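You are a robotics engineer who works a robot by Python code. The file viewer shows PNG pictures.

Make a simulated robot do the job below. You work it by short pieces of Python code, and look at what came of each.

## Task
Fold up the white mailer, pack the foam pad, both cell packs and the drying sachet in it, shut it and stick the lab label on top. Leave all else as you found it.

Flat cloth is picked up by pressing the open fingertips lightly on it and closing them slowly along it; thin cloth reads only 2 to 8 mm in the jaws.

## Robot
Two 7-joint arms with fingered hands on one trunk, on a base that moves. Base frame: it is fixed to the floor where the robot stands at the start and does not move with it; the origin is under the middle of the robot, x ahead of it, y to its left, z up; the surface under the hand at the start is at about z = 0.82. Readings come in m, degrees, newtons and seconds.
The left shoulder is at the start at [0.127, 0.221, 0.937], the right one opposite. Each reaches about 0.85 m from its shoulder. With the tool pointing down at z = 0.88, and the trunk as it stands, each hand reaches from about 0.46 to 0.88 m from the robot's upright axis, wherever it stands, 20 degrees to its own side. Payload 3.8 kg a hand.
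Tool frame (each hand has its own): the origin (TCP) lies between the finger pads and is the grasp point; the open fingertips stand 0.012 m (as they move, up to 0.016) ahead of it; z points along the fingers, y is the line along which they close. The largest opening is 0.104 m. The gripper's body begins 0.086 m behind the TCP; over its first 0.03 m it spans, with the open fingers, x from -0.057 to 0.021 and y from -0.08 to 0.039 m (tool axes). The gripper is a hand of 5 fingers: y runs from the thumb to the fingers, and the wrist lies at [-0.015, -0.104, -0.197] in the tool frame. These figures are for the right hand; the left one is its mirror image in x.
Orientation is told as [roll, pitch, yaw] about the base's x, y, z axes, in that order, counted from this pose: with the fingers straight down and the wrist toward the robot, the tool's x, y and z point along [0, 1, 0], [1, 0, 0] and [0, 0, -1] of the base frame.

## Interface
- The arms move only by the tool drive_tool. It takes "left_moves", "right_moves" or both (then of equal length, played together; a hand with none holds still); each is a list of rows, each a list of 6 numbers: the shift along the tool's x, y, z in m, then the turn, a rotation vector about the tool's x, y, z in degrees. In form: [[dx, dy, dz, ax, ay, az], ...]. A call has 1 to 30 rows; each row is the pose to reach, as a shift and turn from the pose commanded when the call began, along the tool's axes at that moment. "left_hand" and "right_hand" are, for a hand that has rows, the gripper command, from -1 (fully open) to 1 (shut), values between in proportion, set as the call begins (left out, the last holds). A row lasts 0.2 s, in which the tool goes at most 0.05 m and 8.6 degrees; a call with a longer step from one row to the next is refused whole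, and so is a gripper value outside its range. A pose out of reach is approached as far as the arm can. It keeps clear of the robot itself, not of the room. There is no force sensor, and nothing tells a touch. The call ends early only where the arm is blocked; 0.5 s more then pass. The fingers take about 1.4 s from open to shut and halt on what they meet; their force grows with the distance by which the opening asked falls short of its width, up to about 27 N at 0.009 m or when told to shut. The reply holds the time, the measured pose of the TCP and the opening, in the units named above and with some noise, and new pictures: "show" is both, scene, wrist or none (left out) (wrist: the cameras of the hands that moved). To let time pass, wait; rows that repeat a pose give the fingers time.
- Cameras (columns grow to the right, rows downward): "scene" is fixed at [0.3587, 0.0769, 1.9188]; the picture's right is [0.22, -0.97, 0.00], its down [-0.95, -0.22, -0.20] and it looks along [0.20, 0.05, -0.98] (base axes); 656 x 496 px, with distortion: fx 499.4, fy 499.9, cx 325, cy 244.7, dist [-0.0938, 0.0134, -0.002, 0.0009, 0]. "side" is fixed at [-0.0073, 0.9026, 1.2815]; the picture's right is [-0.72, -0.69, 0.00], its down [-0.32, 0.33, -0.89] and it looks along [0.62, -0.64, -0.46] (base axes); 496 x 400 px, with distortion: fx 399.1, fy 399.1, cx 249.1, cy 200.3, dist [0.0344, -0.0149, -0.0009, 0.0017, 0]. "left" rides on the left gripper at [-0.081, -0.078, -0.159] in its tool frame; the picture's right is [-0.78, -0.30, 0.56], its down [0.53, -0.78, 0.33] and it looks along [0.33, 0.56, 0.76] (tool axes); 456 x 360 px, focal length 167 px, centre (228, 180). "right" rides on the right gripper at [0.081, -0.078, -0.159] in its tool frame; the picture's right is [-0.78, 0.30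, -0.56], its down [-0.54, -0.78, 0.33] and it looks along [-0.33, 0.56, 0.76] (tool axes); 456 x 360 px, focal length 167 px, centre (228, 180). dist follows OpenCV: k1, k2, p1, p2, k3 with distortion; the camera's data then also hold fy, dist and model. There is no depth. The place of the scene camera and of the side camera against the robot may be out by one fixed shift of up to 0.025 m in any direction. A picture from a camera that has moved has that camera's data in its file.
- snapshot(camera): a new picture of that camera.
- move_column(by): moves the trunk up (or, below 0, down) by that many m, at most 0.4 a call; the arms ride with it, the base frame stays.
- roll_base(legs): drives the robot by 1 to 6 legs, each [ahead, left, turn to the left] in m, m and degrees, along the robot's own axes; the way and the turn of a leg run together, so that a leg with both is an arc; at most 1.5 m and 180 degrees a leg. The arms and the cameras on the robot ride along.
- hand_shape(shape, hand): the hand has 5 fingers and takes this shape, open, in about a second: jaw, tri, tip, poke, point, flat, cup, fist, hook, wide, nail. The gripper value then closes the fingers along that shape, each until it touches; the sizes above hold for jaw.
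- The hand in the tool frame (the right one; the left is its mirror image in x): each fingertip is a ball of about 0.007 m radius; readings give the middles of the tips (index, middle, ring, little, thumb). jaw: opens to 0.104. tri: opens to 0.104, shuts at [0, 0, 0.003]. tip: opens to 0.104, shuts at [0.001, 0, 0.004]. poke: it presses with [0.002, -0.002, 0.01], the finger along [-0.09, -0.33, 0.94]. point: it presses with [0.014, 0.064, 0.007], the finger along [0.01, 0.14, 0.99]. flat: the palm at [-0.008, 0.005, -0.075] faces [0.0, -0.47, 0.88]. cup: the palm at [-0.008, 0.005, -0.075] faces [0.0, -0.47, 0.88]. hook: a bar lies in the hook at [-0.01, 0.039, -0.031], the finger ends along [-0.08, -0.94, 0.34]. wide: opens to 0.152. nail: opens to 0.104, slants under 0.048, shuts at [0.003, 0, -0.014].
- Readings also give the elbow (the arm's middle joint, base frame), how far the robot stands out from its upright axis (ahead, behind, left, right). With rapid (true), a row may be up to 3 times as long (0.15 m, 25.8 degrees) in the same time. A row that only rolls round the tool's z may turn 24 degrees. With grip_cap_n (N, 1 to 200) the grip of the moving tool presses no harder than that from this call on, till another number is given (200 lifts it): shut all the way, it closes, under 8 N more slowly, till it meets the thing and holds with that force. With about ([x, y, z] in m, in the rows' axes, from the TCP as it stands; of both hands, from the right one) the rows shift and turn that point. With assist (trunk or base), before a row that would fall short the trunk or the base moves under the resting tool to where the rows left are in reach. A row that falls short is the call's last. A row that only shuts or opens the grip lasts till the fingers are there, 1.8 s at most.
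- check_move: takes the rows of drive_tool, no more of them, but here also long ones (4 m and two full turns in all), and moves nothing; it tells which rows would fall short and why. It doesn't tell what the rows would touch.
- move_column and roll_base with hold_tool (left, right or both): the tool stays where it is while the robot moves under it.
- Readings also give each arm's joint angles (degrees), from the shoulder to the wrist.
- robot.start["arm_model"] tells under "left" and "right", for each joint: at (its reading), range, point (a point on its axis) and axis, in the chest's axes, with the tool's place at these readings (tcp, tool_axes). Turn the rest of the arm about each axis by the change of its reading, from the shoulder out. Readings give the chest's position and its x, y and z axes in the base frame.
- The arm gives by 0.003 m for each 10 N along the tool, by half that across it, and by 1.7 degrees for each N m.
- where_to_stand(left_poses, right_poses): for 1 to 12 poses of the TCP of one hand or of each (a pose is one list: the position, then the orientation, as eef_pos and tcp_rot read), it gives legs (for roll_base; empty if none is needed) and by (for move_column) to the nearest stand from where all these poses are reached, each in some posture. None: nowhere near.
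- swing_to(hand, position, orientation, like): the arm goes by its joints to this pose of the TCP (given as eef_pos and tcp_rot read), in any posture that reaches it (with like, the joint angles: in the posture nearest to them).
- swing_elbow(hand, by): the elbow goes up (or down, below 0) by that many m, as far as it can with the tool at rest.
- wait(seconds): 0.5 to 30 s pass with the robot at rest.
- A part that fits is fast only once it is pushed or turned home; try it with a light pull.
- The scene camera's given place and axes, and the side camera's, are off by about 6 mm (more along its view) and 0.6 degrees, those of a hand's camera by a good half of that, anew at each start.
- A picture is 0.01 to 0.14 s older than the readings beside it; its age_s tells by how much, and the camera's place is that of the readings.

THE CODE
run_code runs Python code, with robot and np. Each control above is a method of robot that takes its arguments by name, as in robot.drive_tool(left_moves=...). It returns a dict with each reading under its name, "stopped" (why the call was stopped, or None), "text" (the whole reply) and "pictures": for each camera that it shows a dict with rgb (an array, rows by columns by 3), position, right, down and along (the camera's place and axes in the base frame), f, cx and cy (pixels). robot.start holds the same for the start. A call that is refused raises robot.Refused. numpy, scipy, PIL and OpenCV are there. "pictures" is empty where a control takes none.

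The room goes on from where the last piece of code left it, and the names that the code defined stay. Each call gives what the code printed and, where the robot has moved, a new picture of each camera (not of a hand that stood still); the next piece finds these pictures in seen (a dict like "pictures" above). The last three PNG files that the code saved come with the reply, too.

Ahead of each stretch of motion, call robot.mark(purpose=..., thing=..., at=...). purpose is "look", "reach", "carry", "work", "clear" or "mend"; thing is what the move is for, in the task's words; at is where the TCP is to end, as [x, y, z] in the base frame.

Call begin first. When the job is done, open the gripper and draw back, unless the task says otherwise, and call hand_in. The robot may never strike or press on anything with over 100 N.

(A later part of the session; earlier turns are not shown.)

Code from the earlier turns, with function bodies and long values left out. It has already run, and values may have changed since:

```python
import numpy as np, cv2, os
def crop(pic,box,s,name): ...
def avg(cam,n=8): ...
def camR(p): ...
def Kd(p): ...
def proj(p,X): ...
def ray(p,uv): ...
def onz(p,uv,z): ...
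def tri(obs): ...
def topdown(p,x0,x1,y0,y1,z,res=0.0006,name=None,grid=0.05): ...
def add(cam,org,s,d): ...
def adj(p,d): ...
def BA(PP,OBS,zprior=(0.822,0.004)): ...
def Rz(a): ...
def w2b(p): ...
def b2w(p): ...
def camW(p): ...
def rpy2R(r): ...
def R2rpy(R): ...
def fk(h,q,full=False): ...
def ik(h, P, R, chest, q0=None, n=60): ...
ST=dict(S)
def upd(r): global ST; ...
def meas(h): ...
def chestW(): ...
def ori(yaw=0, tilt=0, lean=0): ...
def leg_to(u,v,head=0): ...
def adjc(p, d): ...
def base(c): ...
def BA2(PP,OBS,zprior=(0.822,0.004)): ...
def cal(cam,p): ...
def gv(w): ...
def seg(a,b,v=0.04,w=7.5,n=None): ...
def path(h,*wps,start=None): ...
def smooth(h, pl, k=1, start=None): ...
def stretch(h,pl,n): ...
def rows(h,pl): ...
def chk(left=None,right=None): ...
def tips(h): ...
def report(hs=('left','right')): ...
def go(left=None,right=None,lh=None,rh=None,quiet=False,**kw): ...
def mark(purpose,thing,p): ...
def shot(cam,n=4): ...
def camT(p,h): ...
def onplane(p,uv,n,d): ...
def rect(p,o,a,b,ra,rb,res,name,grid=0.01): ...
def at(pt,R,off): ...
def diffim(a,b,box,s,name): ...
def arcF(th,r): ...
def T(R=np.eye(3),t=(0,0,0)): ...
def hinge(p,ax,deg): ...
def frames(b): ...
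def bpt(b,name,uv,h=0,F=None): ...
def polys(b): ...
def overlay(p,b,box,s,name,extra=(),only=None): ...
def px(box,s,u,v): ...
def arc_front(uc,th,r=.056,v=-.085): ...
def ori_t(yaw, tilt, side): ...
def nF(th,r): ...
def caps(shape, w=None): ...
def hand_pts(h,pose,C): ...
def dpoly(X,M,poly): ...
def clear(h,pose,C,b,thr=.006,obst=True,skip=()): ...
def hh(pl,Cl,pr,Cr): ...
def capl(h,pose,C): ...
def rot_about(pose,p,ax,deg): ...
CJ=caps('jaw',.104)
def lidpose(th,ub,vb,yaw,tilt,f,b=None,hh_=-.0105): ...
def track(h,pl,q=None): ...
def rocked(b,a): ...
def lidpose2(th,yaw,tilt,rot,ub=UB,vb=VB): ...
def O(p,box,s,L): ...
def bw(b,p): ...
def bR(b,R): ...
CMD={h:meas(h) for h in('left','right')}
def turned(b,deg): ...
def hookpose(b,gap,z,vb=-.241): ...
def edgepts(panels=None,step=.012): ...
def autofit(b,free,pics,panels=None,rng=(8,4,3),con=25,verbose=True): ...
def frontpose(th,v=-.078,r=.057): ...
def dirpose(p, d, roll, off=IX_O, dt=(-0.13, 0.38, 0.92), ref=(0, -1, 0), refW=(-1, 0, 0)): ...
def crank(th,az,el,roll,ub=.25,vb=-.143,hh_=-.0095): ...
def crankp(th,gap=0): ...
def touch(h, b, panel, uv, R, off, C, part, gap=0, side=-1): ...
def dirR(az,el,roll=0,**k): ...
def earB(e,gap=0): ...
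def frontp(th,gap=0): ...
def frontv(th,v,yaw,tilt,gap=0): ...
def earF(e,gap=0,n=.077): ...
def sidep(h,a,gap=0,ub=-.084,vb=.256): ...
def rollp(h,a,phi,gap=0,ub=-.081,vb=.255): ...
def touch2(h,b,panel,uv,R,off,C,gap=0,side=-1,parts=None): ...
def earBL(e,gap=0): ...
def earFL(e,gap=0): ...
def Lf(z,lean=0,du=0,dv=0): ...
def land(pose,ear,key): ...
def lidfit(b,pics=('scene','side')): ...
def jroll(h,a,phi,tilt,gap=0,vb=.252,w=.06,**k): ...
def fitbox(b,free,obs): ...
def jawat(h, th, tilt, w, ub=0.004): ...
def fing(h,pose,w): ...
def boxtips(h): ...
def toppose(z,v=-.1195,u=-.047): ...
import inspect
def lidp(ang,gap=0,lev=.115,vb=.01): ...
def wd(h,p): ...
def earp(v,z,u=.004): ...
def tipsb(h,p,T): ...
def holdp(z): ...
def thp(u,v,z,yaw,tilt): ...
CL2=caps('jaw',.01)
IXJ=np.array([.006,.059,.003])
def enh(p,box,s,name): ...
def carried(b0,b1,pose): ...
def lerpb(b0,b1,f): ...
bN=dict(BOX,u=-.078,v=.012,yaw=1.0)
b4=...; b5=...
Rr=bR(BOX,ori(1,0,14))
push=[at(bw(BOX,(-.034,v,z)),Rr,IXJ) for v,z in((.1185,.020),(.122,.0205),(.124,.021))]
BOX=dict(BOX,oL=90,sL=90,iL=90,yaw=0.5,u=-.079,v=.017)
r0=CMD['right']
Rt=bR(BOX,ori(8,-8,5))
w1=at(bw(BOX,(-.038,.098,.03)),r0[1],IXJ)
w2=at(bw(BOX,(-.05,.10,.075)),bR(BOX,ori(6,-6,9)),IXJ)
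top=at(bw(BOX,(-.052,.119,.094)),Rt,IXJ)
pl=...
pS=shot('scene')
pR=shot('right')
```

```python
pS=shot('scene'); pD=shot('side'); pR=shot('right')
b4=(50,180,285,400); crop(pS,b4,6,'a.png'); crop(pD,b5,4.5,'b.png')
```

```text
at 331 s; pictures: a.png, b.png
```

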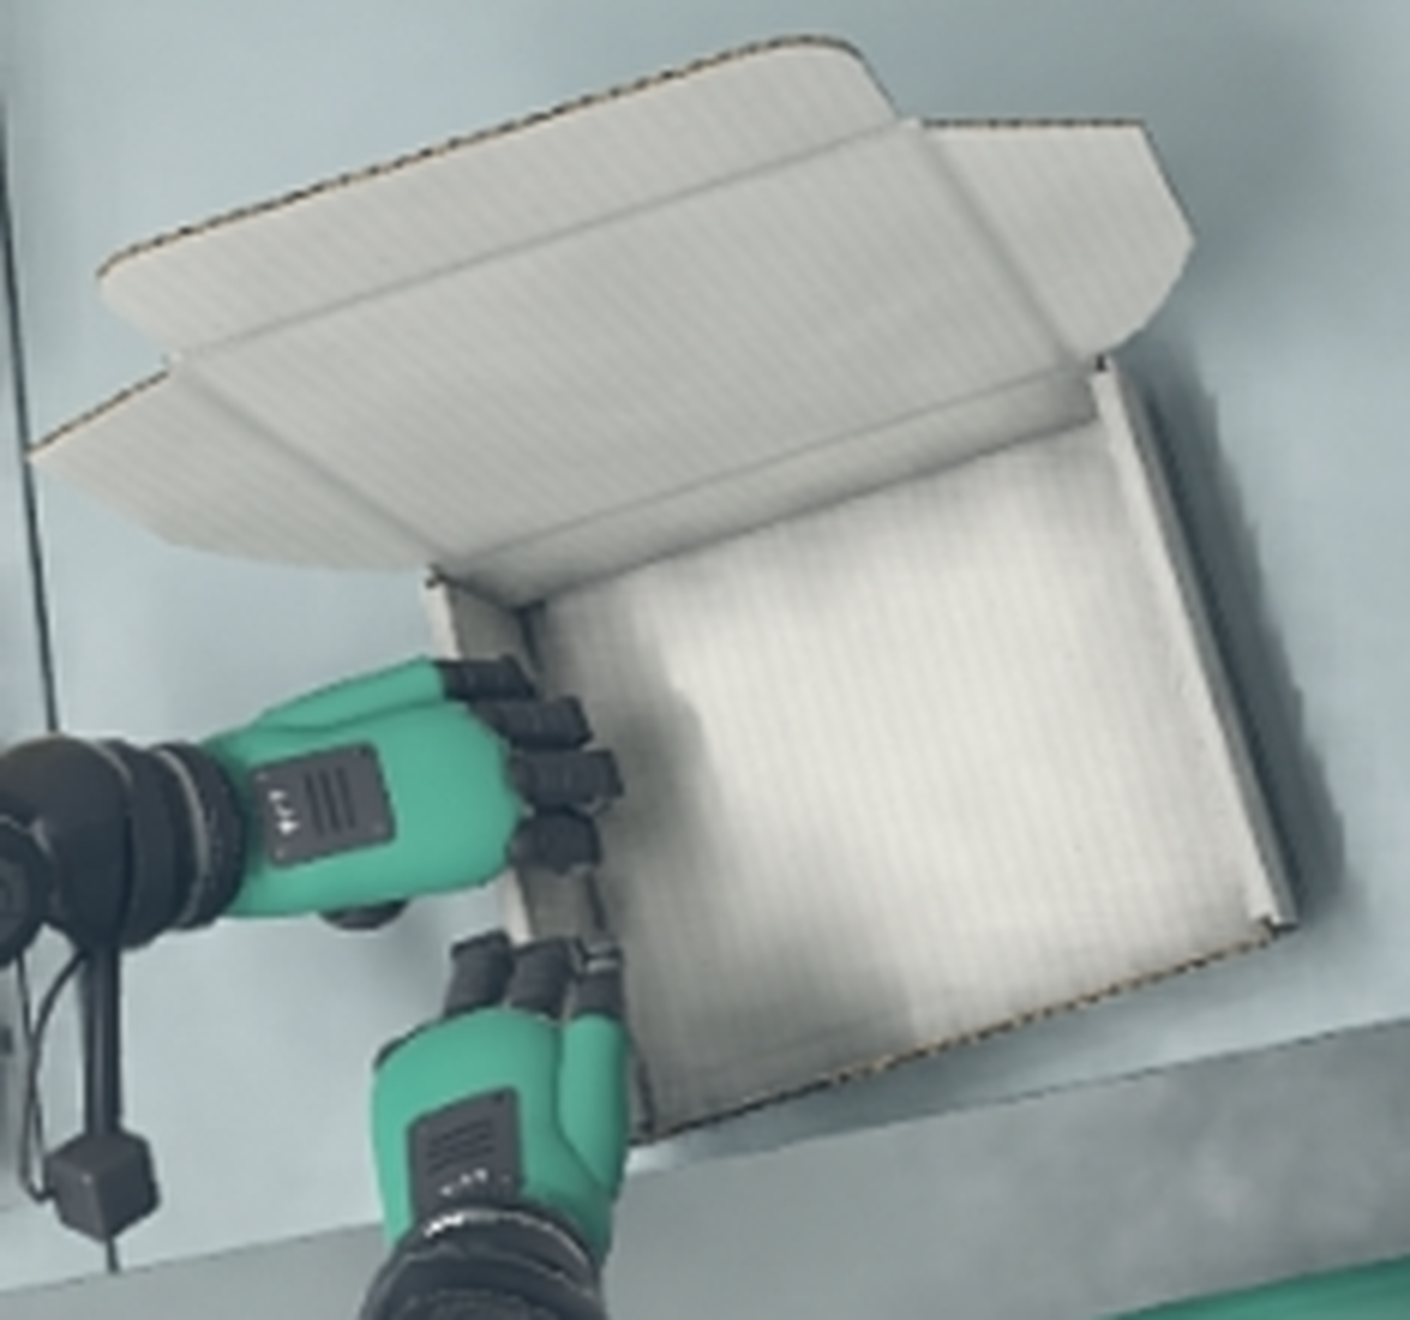

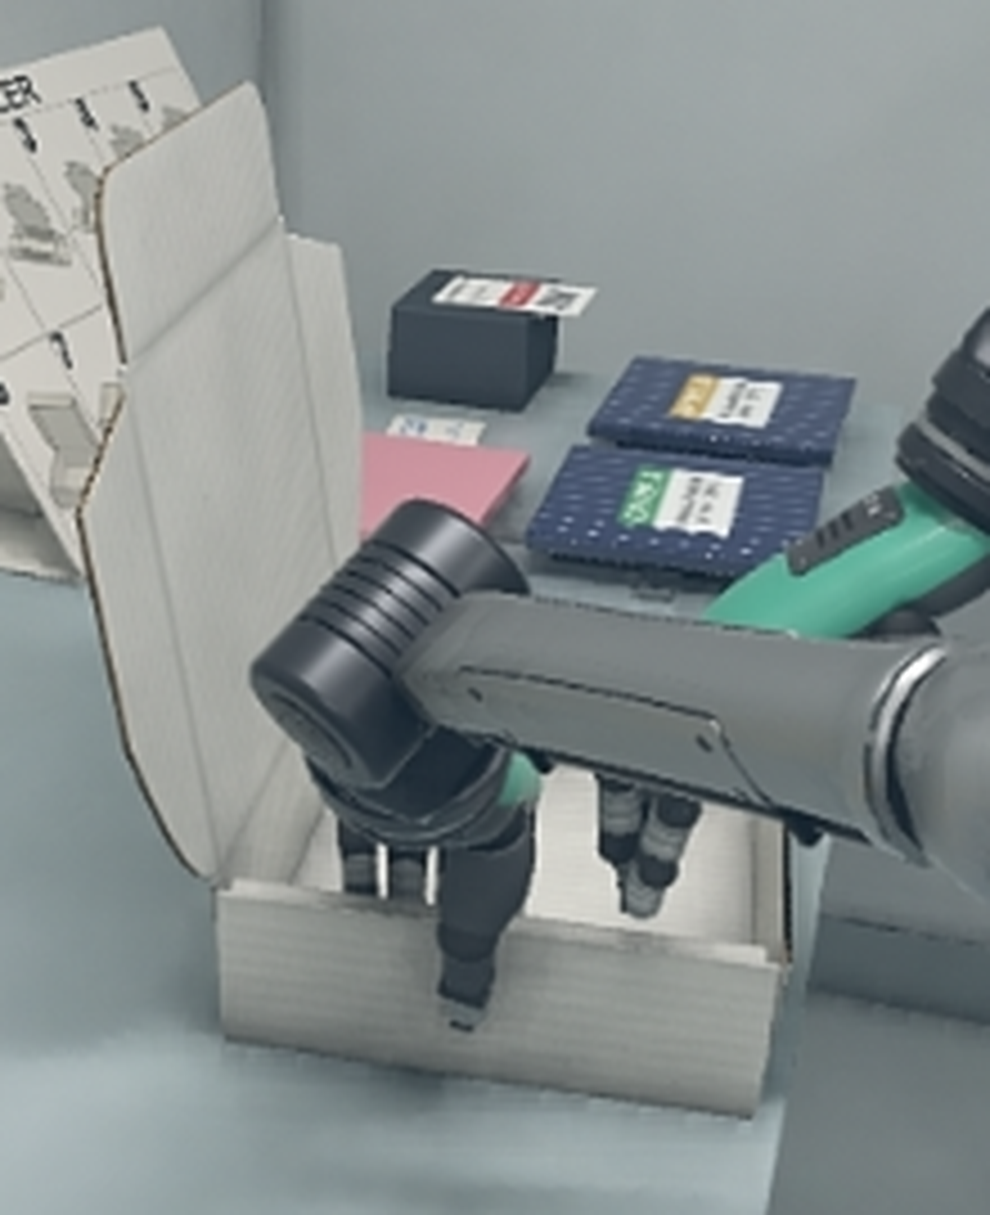

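```python
obs=O(pS,b4,6,[('dL',(.3426,.1748),(30,455)),('dR',(.3426,-.1748),(1143,126)),('B',(.171,-.1225),(1103,356)),('B',(.171,.1225),(436,570)),('F',(-.17,-.1225),(1275,935)),('oR',(-.103,-.125),(1297,922)),('sL',(.1,.198),(435,587))])
obs+=O(pD,b5,4.5,[('dL',(.3426,.1748),(80,512)),('oL',(.103,.125),(225,1038)),('oL',(-.103,.125),(752,1116)),('oL',(-.103,.195),(780,968)),('oL',(.103,.195),(220,893))])
b=fitbox(dict(BOX,yaw=6,sL=60,iL=120),['u','v','yaw','F','B','lid','roll'],obs); BOX=b
print(boxtips('left'),boxtips('right')[0]); overlay(pR,BOX,(140,100,300,260),7,'c.png',only=['sL','F','oL']); overlay(pD,BOX,(220,230,370,320),8,'b.png',only=['sL','F','oL'])
```

```text
{'u': -0.066, 'v': 0.0099, 'yaw': 6.5768, 'F': 85.8828, 'B': 87.7197, 'lid': -7.3323, 'roll': -0.0416} res [-0.8 -0.6  0.  -0.2 -0.8  0.1 -0.5  0.1 -0.3  0.1  0.6  1.4 -0.2 -1.
  0.8  1.4 -0.2 -0.6  0.6 -0.3 -0.6 -1.3  0.2 -1. ]
[[0.0016 0.1135 0.0347]
 [0.0185 0.1106 0.0362]
 [0.0355 0.1111 0.0392]
 [0.0496 0.1118 0.0508]
 [0.0066 0.1306 0.0369]] [-0.0506  0.132   0.0949]
at 331 s; pictures: c.png, b.png
```

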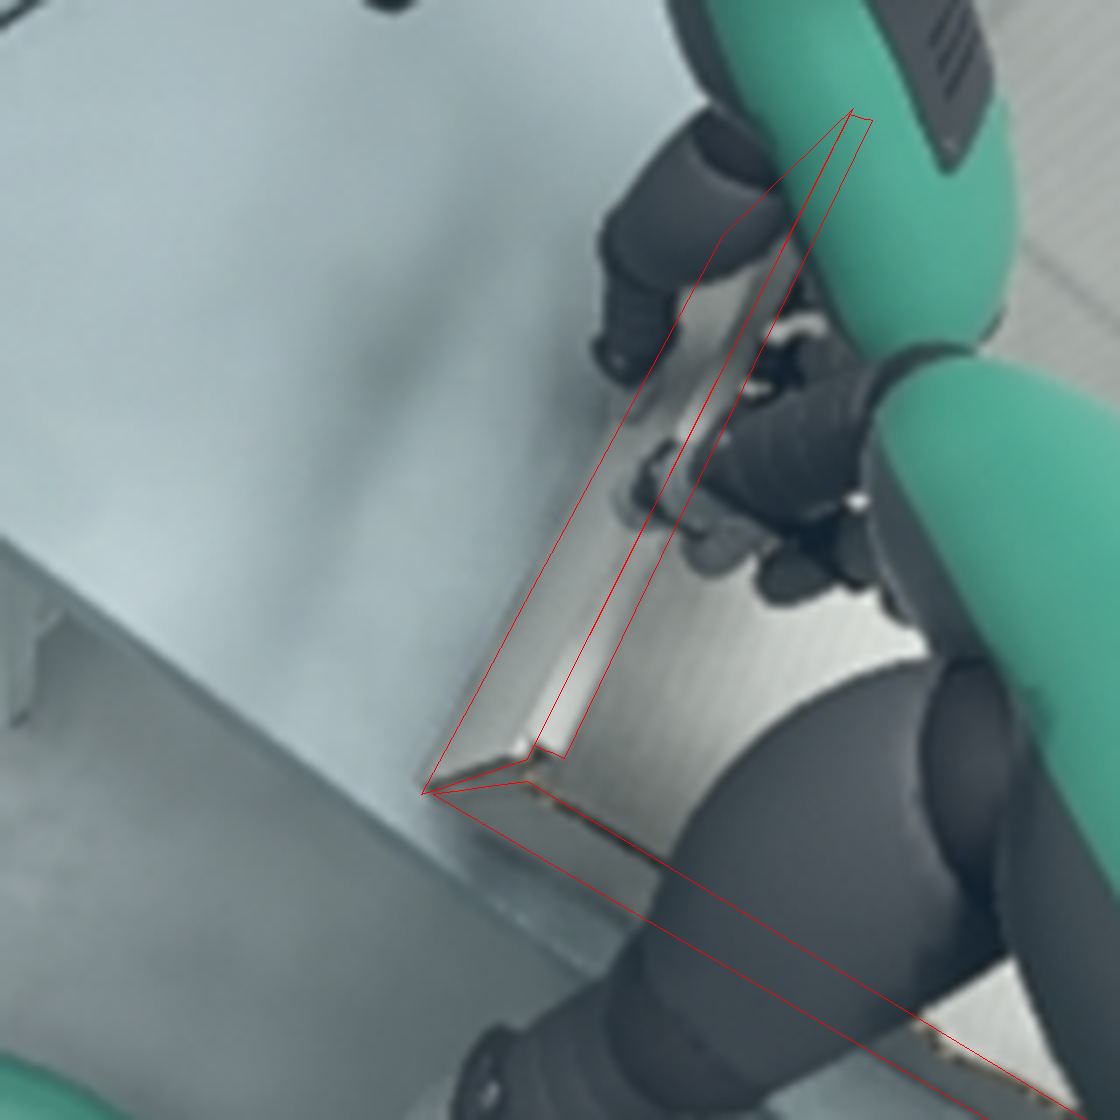

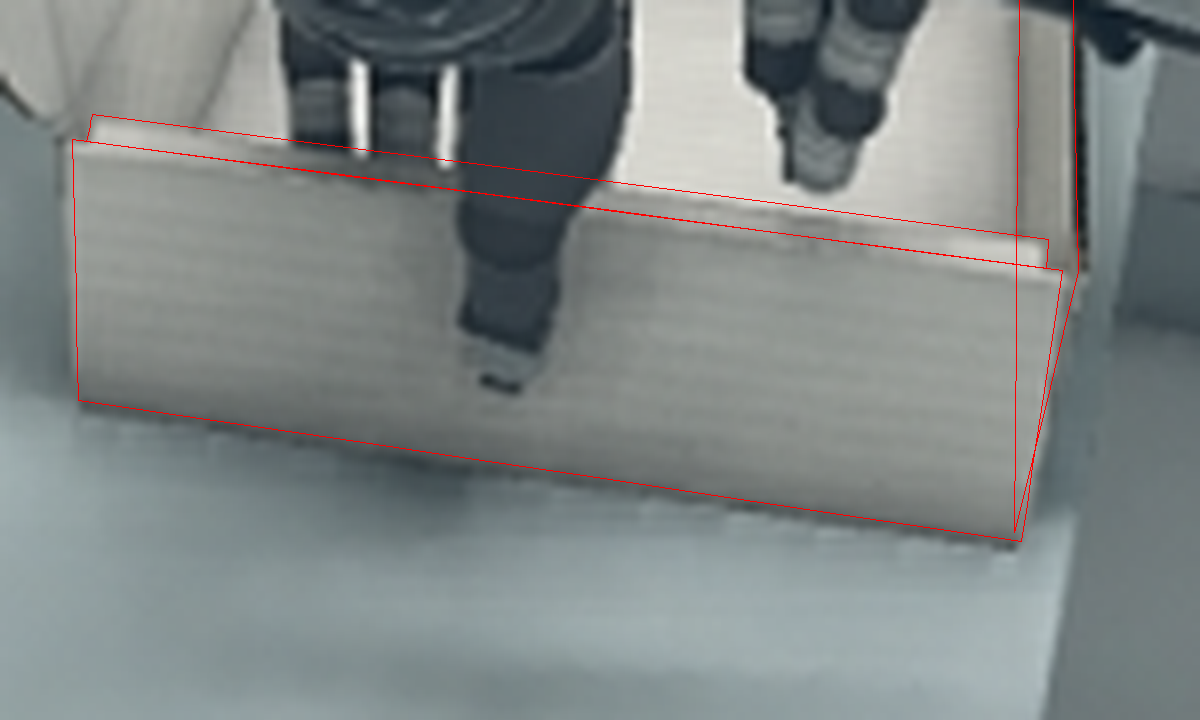

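```python
Rt=bR(BOX,ori(4,-8,4))
pr=[at(bw(BOX,(-.05,v,z)),Rt,IXJ) for v,z in((.1235,.092),(.1195,.087),(.1195,.081),(.1195,.076),(.1195,.072),(.1195,.0695))]
print([hh(meas('left'),CL2,p,CJ)[0] for p in pr],clear('right',pr[-1],CJ,BOX,.01,obst=False))
l0=CMD['left']; ll=[l0]*3+[(l0[0]-[0,0,.0015],l0[1]),(l0[0]-[0,0,.003],l0[1])]
mark('work','mailer left inner wall',pr[-1][0])
go(ll,pr+[pr[-1]],grip_cap_n=14); print(np.array(ST['left_fingertips'])); print(boxtips('left')[[0,4]],boxtips('right')[0])
pD=shot('side'); pL=shot('left'); pS=shot('scene')
overlay(pD,BOX,(220,230,370,320),8,'b.png',only=['sL','F','oL']); crop(pL,(190,100,350,240),7,'c.png'); crop(pS,(110,260,190,380),9,'a.png')
```

```text
[15, 15, 13, 12, 12, 13] {'index/eFL': -4, 'index/oL': -2, 'middle/sL': 9, 'index/sL': -7, 'middle/iL': 8, 'index/iL': -7}
t 332.7
left at [-0.0737  0.1371  0.859 ] off mm [ 0.6 -0.3  2.5] deg [-0.3 -0.3  0.1] w 0.0128 q [73.2, 52.8, -91.6, 91.7, -70.5, 48.0, 120.8] elb [-0.32  0.43  1.16]
   tips tool [-0.0054, 0.0148, 0.0036] [0.0005, -0.005, 0.0022] W [[-0.0773, 0.1217, 0.8554], [-0.0737, 0.1421, 0.8568]]
right at [-0.1834  0.1057  0.9076] off mm [1.8 0.  6. ] deg [ 0.3 -0.8 -0.3] w 0.097 q [29.4, 1.7, -58.9, 110.0, 3.0, -99.4, 52.1] elb [-0.37 -0.21  0.98]
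   tips tool [0.0059, 0.0584, 0.0027] [0.0, -0.059, 0.0011] W [[-0.1279, 0.1225, 0.8981], [-0.241, 0.0947, 0.9138]]
[[-0.0054  0.0148  0.0036]
 [ 0.0111  0.0161  0.0029]
 [ 0.0279  0.0162  0.0002]
 [ 0.0412  0.015  -0.0121]
 [ 0.0005 -0.005   0.0022]]
[[0.0015 0.1123 0.034 ]
 [0.0075 0.1321 0.0354]] [-0.0486  0.1189  0.0767]
at 333 s; pictures: scene, right, side, b.png, c.png, a.png
```

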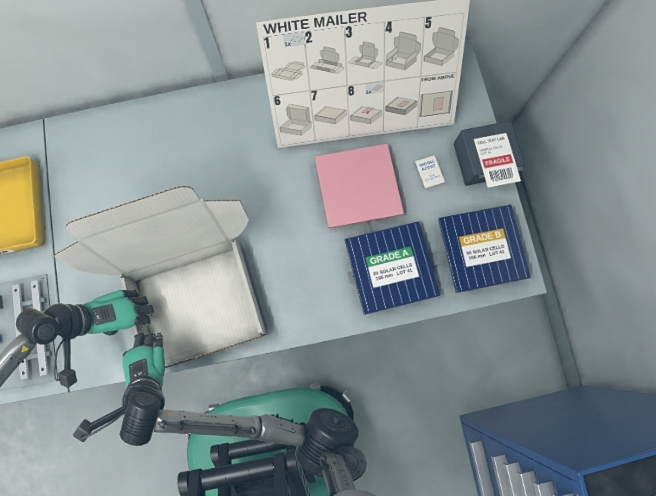

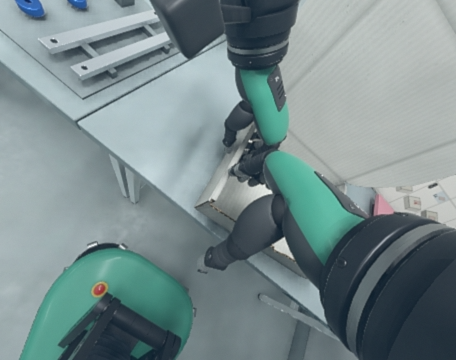

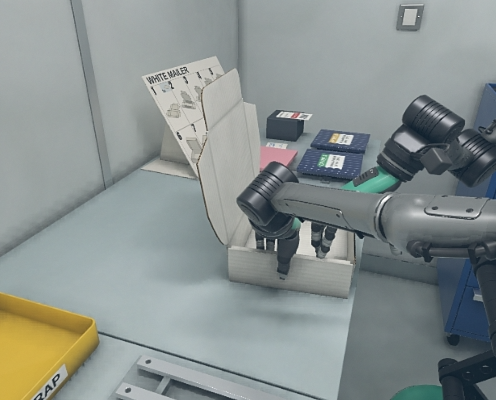

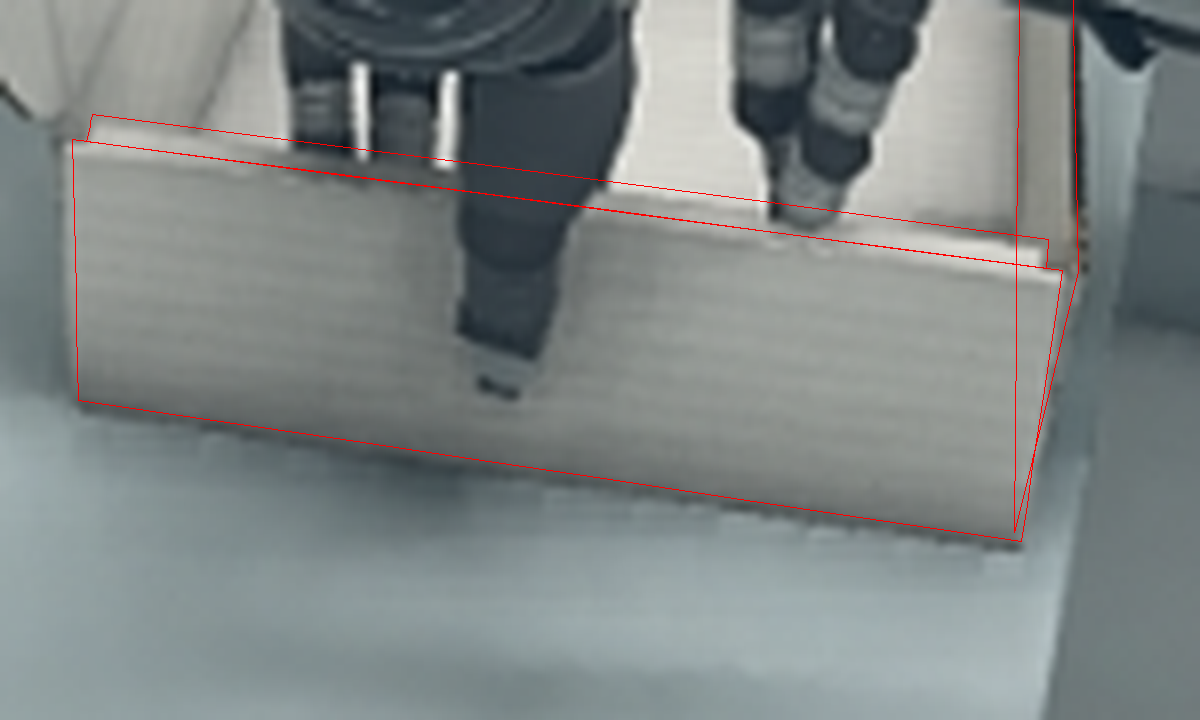

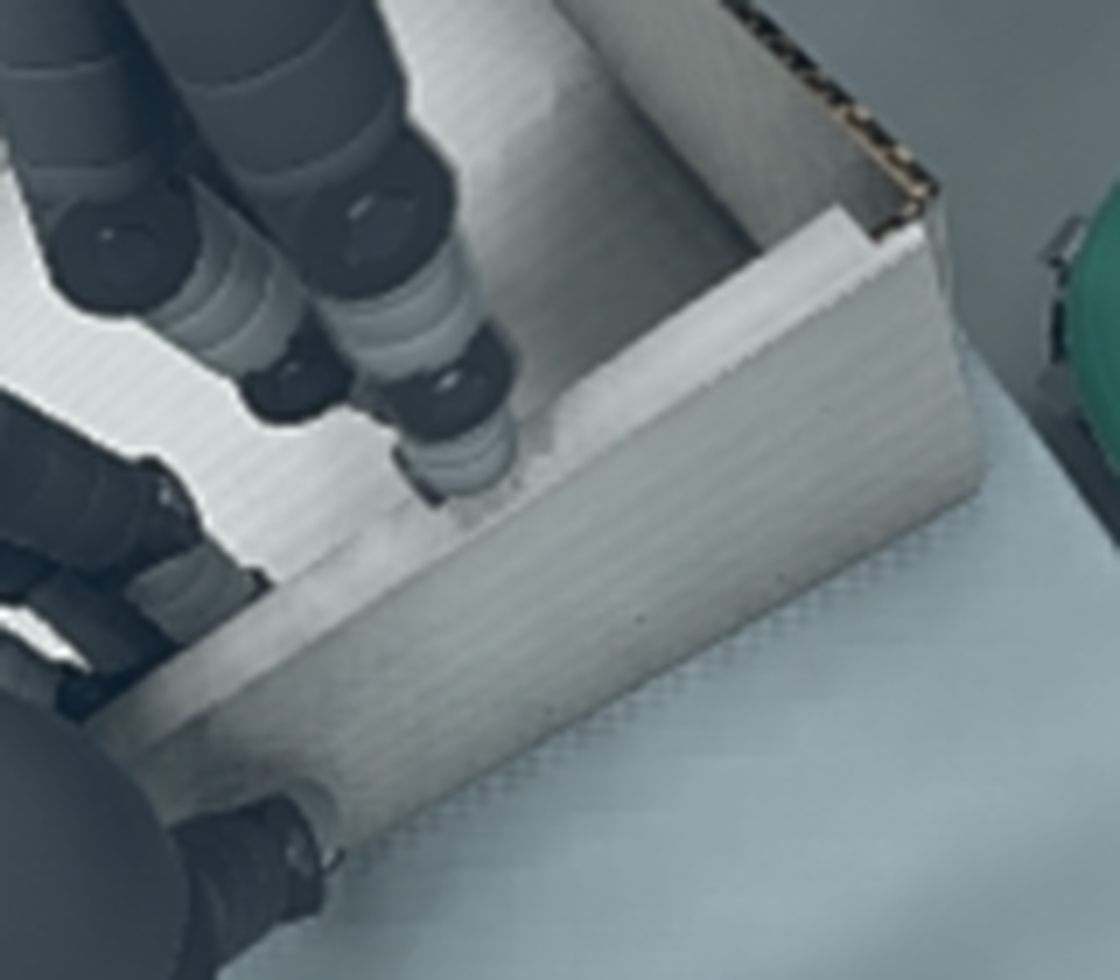

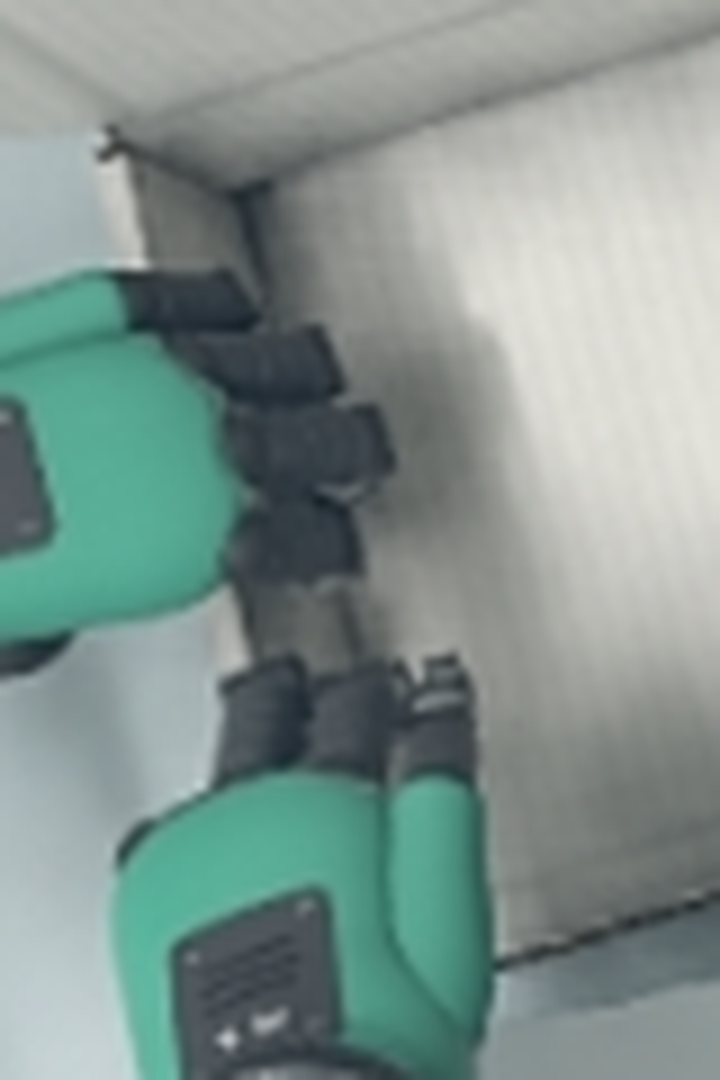

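```python
l0=CMD['left']; l1=(l0[0]+l0[1]@np.array([0,.005,-.003]),l0[1]); r0=CMD['right']
r1=[r0,r0,(r0[0]+[0,0,.008],r0[1]),(r0[0]+[-.004,-.01,.028],r0[1])]
mark('clear','mailer left inner wall',r1[-1][0])
go([l0,l1],r1,lh=gv(.04),grip_cap_n=200); print(np.array(ST['left_fingertips']))
pD=shot('side'); pS=shot('scene'); pR=shot('right')
overlay(pD,BOX,(220,230,370,320),8,'b.png',only=['sL','F','oL']); crop(pR,(140,100,300,260),7,'c.png'); crop(pS,(110,230,280,390),7,'a.png')
```

```text
t 336.4
left at [-0.0723  0.132   0.8589] off mm [ 1.4 -0.4 -0.6] deg [-0.1 -0.2  0.1] w 0.0397 q [73.5, 52.4, -91.8, 92.2, -71.1, 47.9, 122.1] elb [-0.32  0.43  1.16]
   tips tool [-0.0068, 0.0266, 0.004] [0.0014, -0.0273, 0.0026] W [[-0.076, 0.1048, 0.8549], [-0.074, 0.1593, 0.8563]]
right at [-0.1865  0.0955  0.931 ] off mm [ 2.6 -0.2  1.4] deg [-0.1  0.1 -0. ] w 0.0962 q [32.4, 2.6, -58.4, 113.4, 6.7, -104.2, 53.1] elb [-0.36 -0.22  0.98]
   tips tool [0.0058, 0.0587, 0.0035] [0.0, -0.059, 0.0011] W [[-0.1311, 0.1125, 0.9197], [-0.244, 0.0843, 0.9382]]
[[-0.0068  0.0266  0.004 ]
 [ 0.0112  0.0267  0.0043]
 [ 0.0282  0.0279  0.0004]
 [ 0.0422  0.0292 -0.0125]
 [ 0.0014 -0.0273  0.0026]]
at 337 s; pictures: scene, right, left, side, b.png, c.png, a.png
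```

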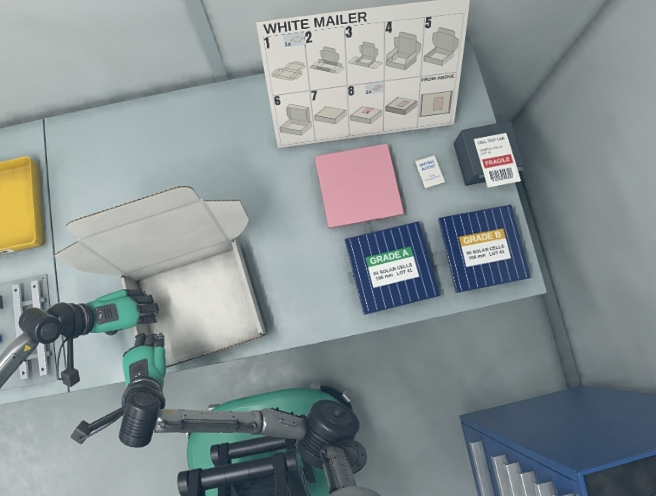

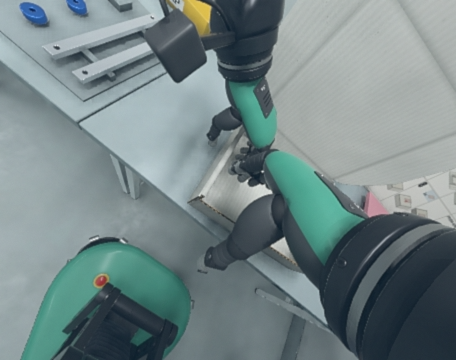

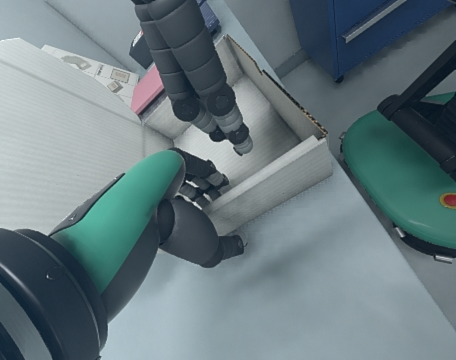

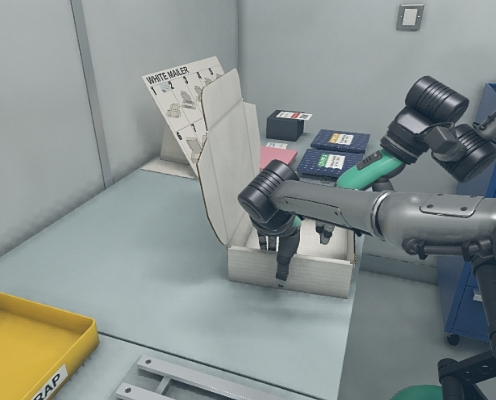

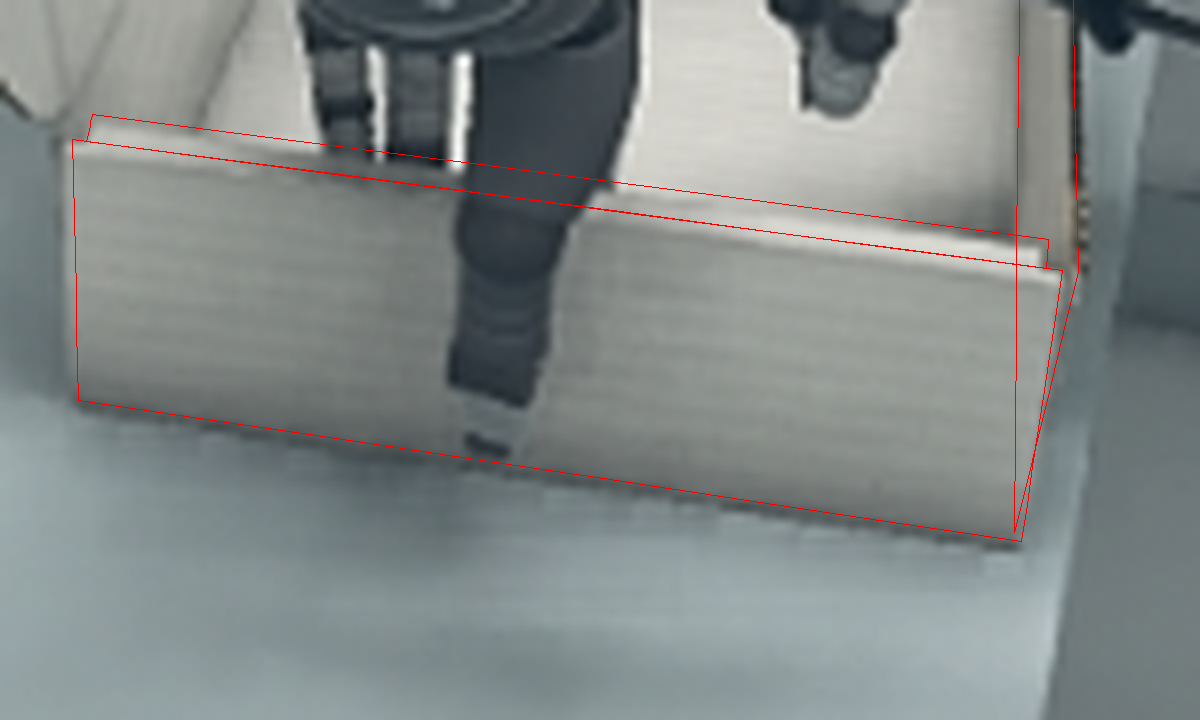

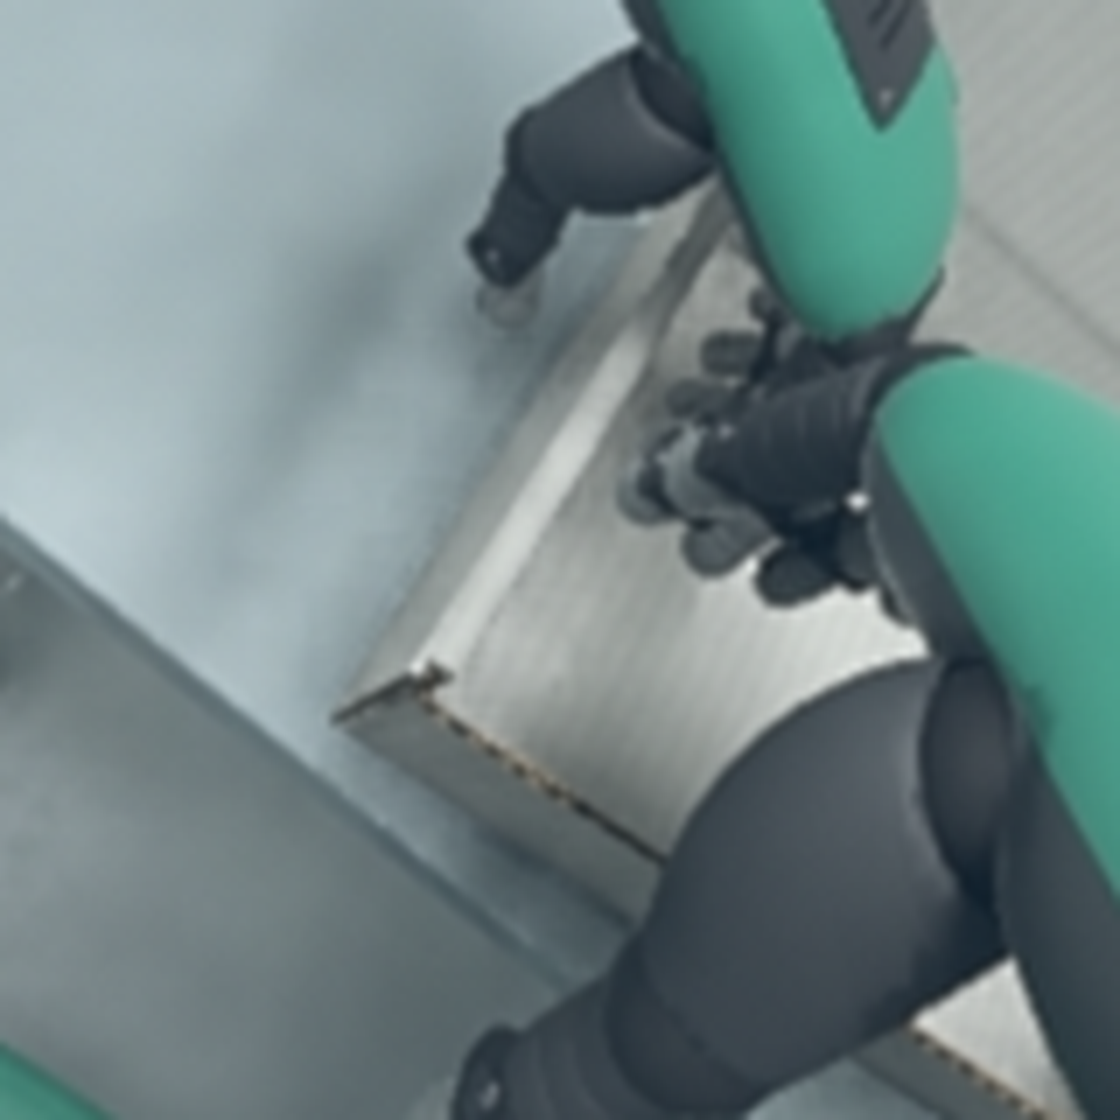

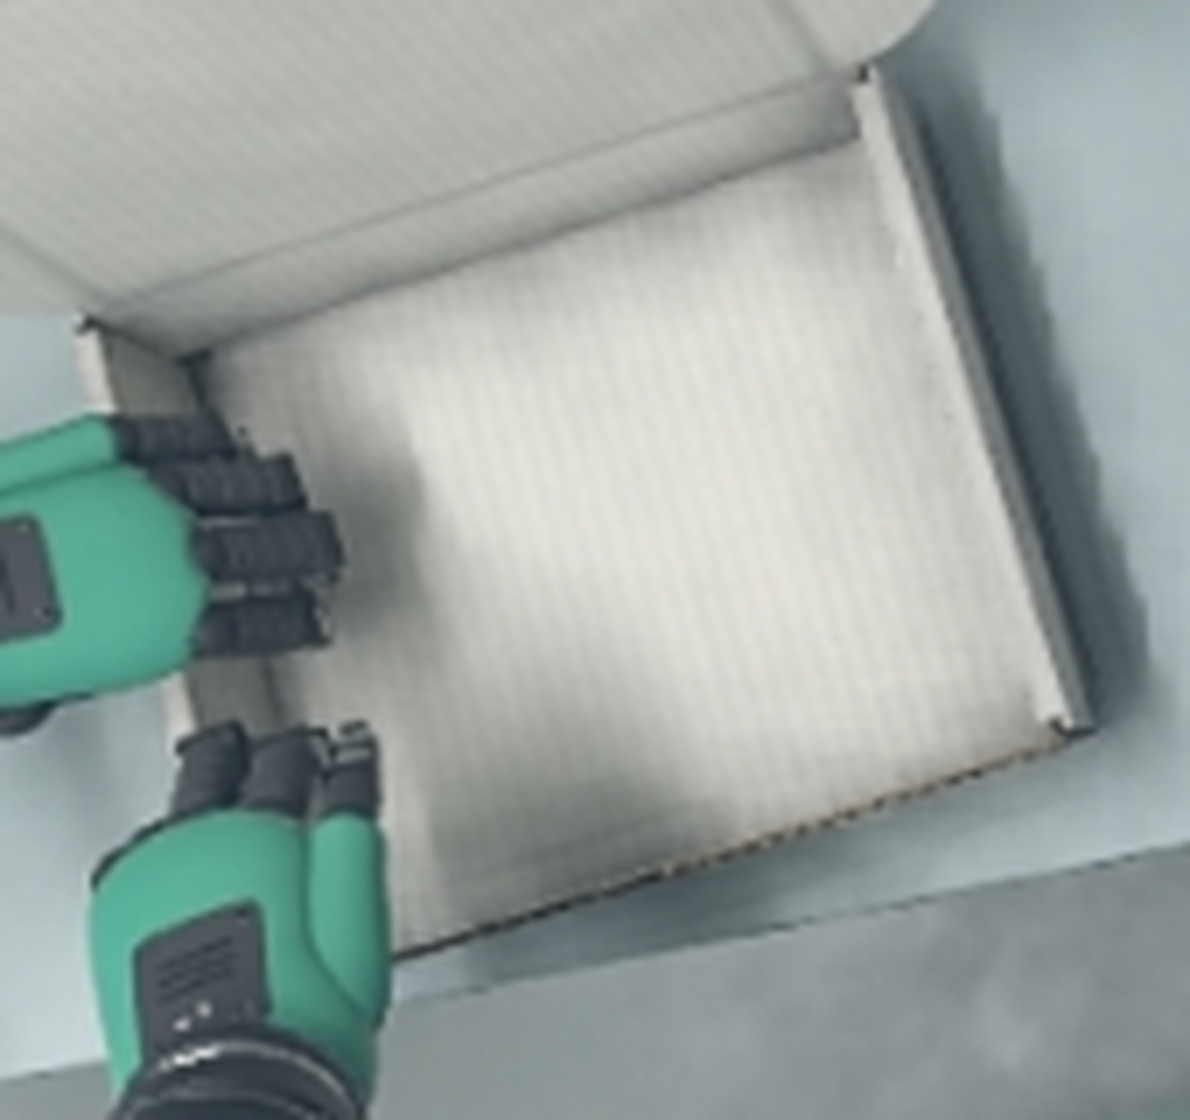

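```python
pS=shot('scene',10); pD=shot('side',10); pL=shot('left',6)
crop(pS,(300,100,600,340),4.5,'a.png'); crop(pD,(250,90,400,200),9,'b.png'); crop(pL,(100,0,260,130),8,'c.png')
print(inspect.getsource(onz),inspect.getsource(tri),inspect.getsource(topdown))
```

```text
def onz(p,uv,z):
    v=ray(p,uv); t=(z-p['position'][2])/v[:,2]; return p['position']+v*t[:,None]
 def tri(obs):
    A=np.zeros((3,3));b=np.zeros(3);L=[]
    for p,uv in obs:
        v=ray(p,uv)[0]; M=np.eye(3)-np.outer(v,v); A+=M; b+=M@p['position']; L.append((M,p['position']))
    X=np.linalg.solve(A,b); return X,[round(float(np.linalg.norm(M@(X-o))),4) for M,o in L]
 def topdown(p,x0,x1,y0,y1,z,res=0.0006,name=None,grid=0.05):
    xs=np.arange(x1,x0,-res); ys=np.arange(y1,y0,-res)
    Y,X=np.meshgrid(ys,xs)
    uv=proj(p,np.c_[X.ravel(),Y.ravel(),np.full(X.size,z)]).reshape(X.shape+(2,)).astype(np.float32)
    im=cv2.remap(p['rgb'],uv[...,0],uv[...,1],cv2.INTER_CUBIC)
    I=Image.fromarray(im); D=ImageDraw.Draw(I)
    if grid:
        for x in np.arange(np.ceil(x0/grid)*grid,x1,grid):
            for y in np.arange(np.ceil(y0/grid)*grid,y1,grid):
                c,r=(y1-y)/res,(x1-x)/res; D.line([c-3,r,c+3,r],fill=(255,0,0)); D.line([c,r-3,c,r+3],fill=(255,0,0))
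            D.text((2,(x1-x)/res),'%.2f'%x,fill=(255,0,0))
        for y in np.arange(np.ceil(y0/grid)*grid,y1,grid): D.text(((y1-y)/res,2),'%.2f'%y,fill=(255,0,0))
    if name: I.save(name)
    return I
at 341 s; pictures: a.png, b.png, c.png
```

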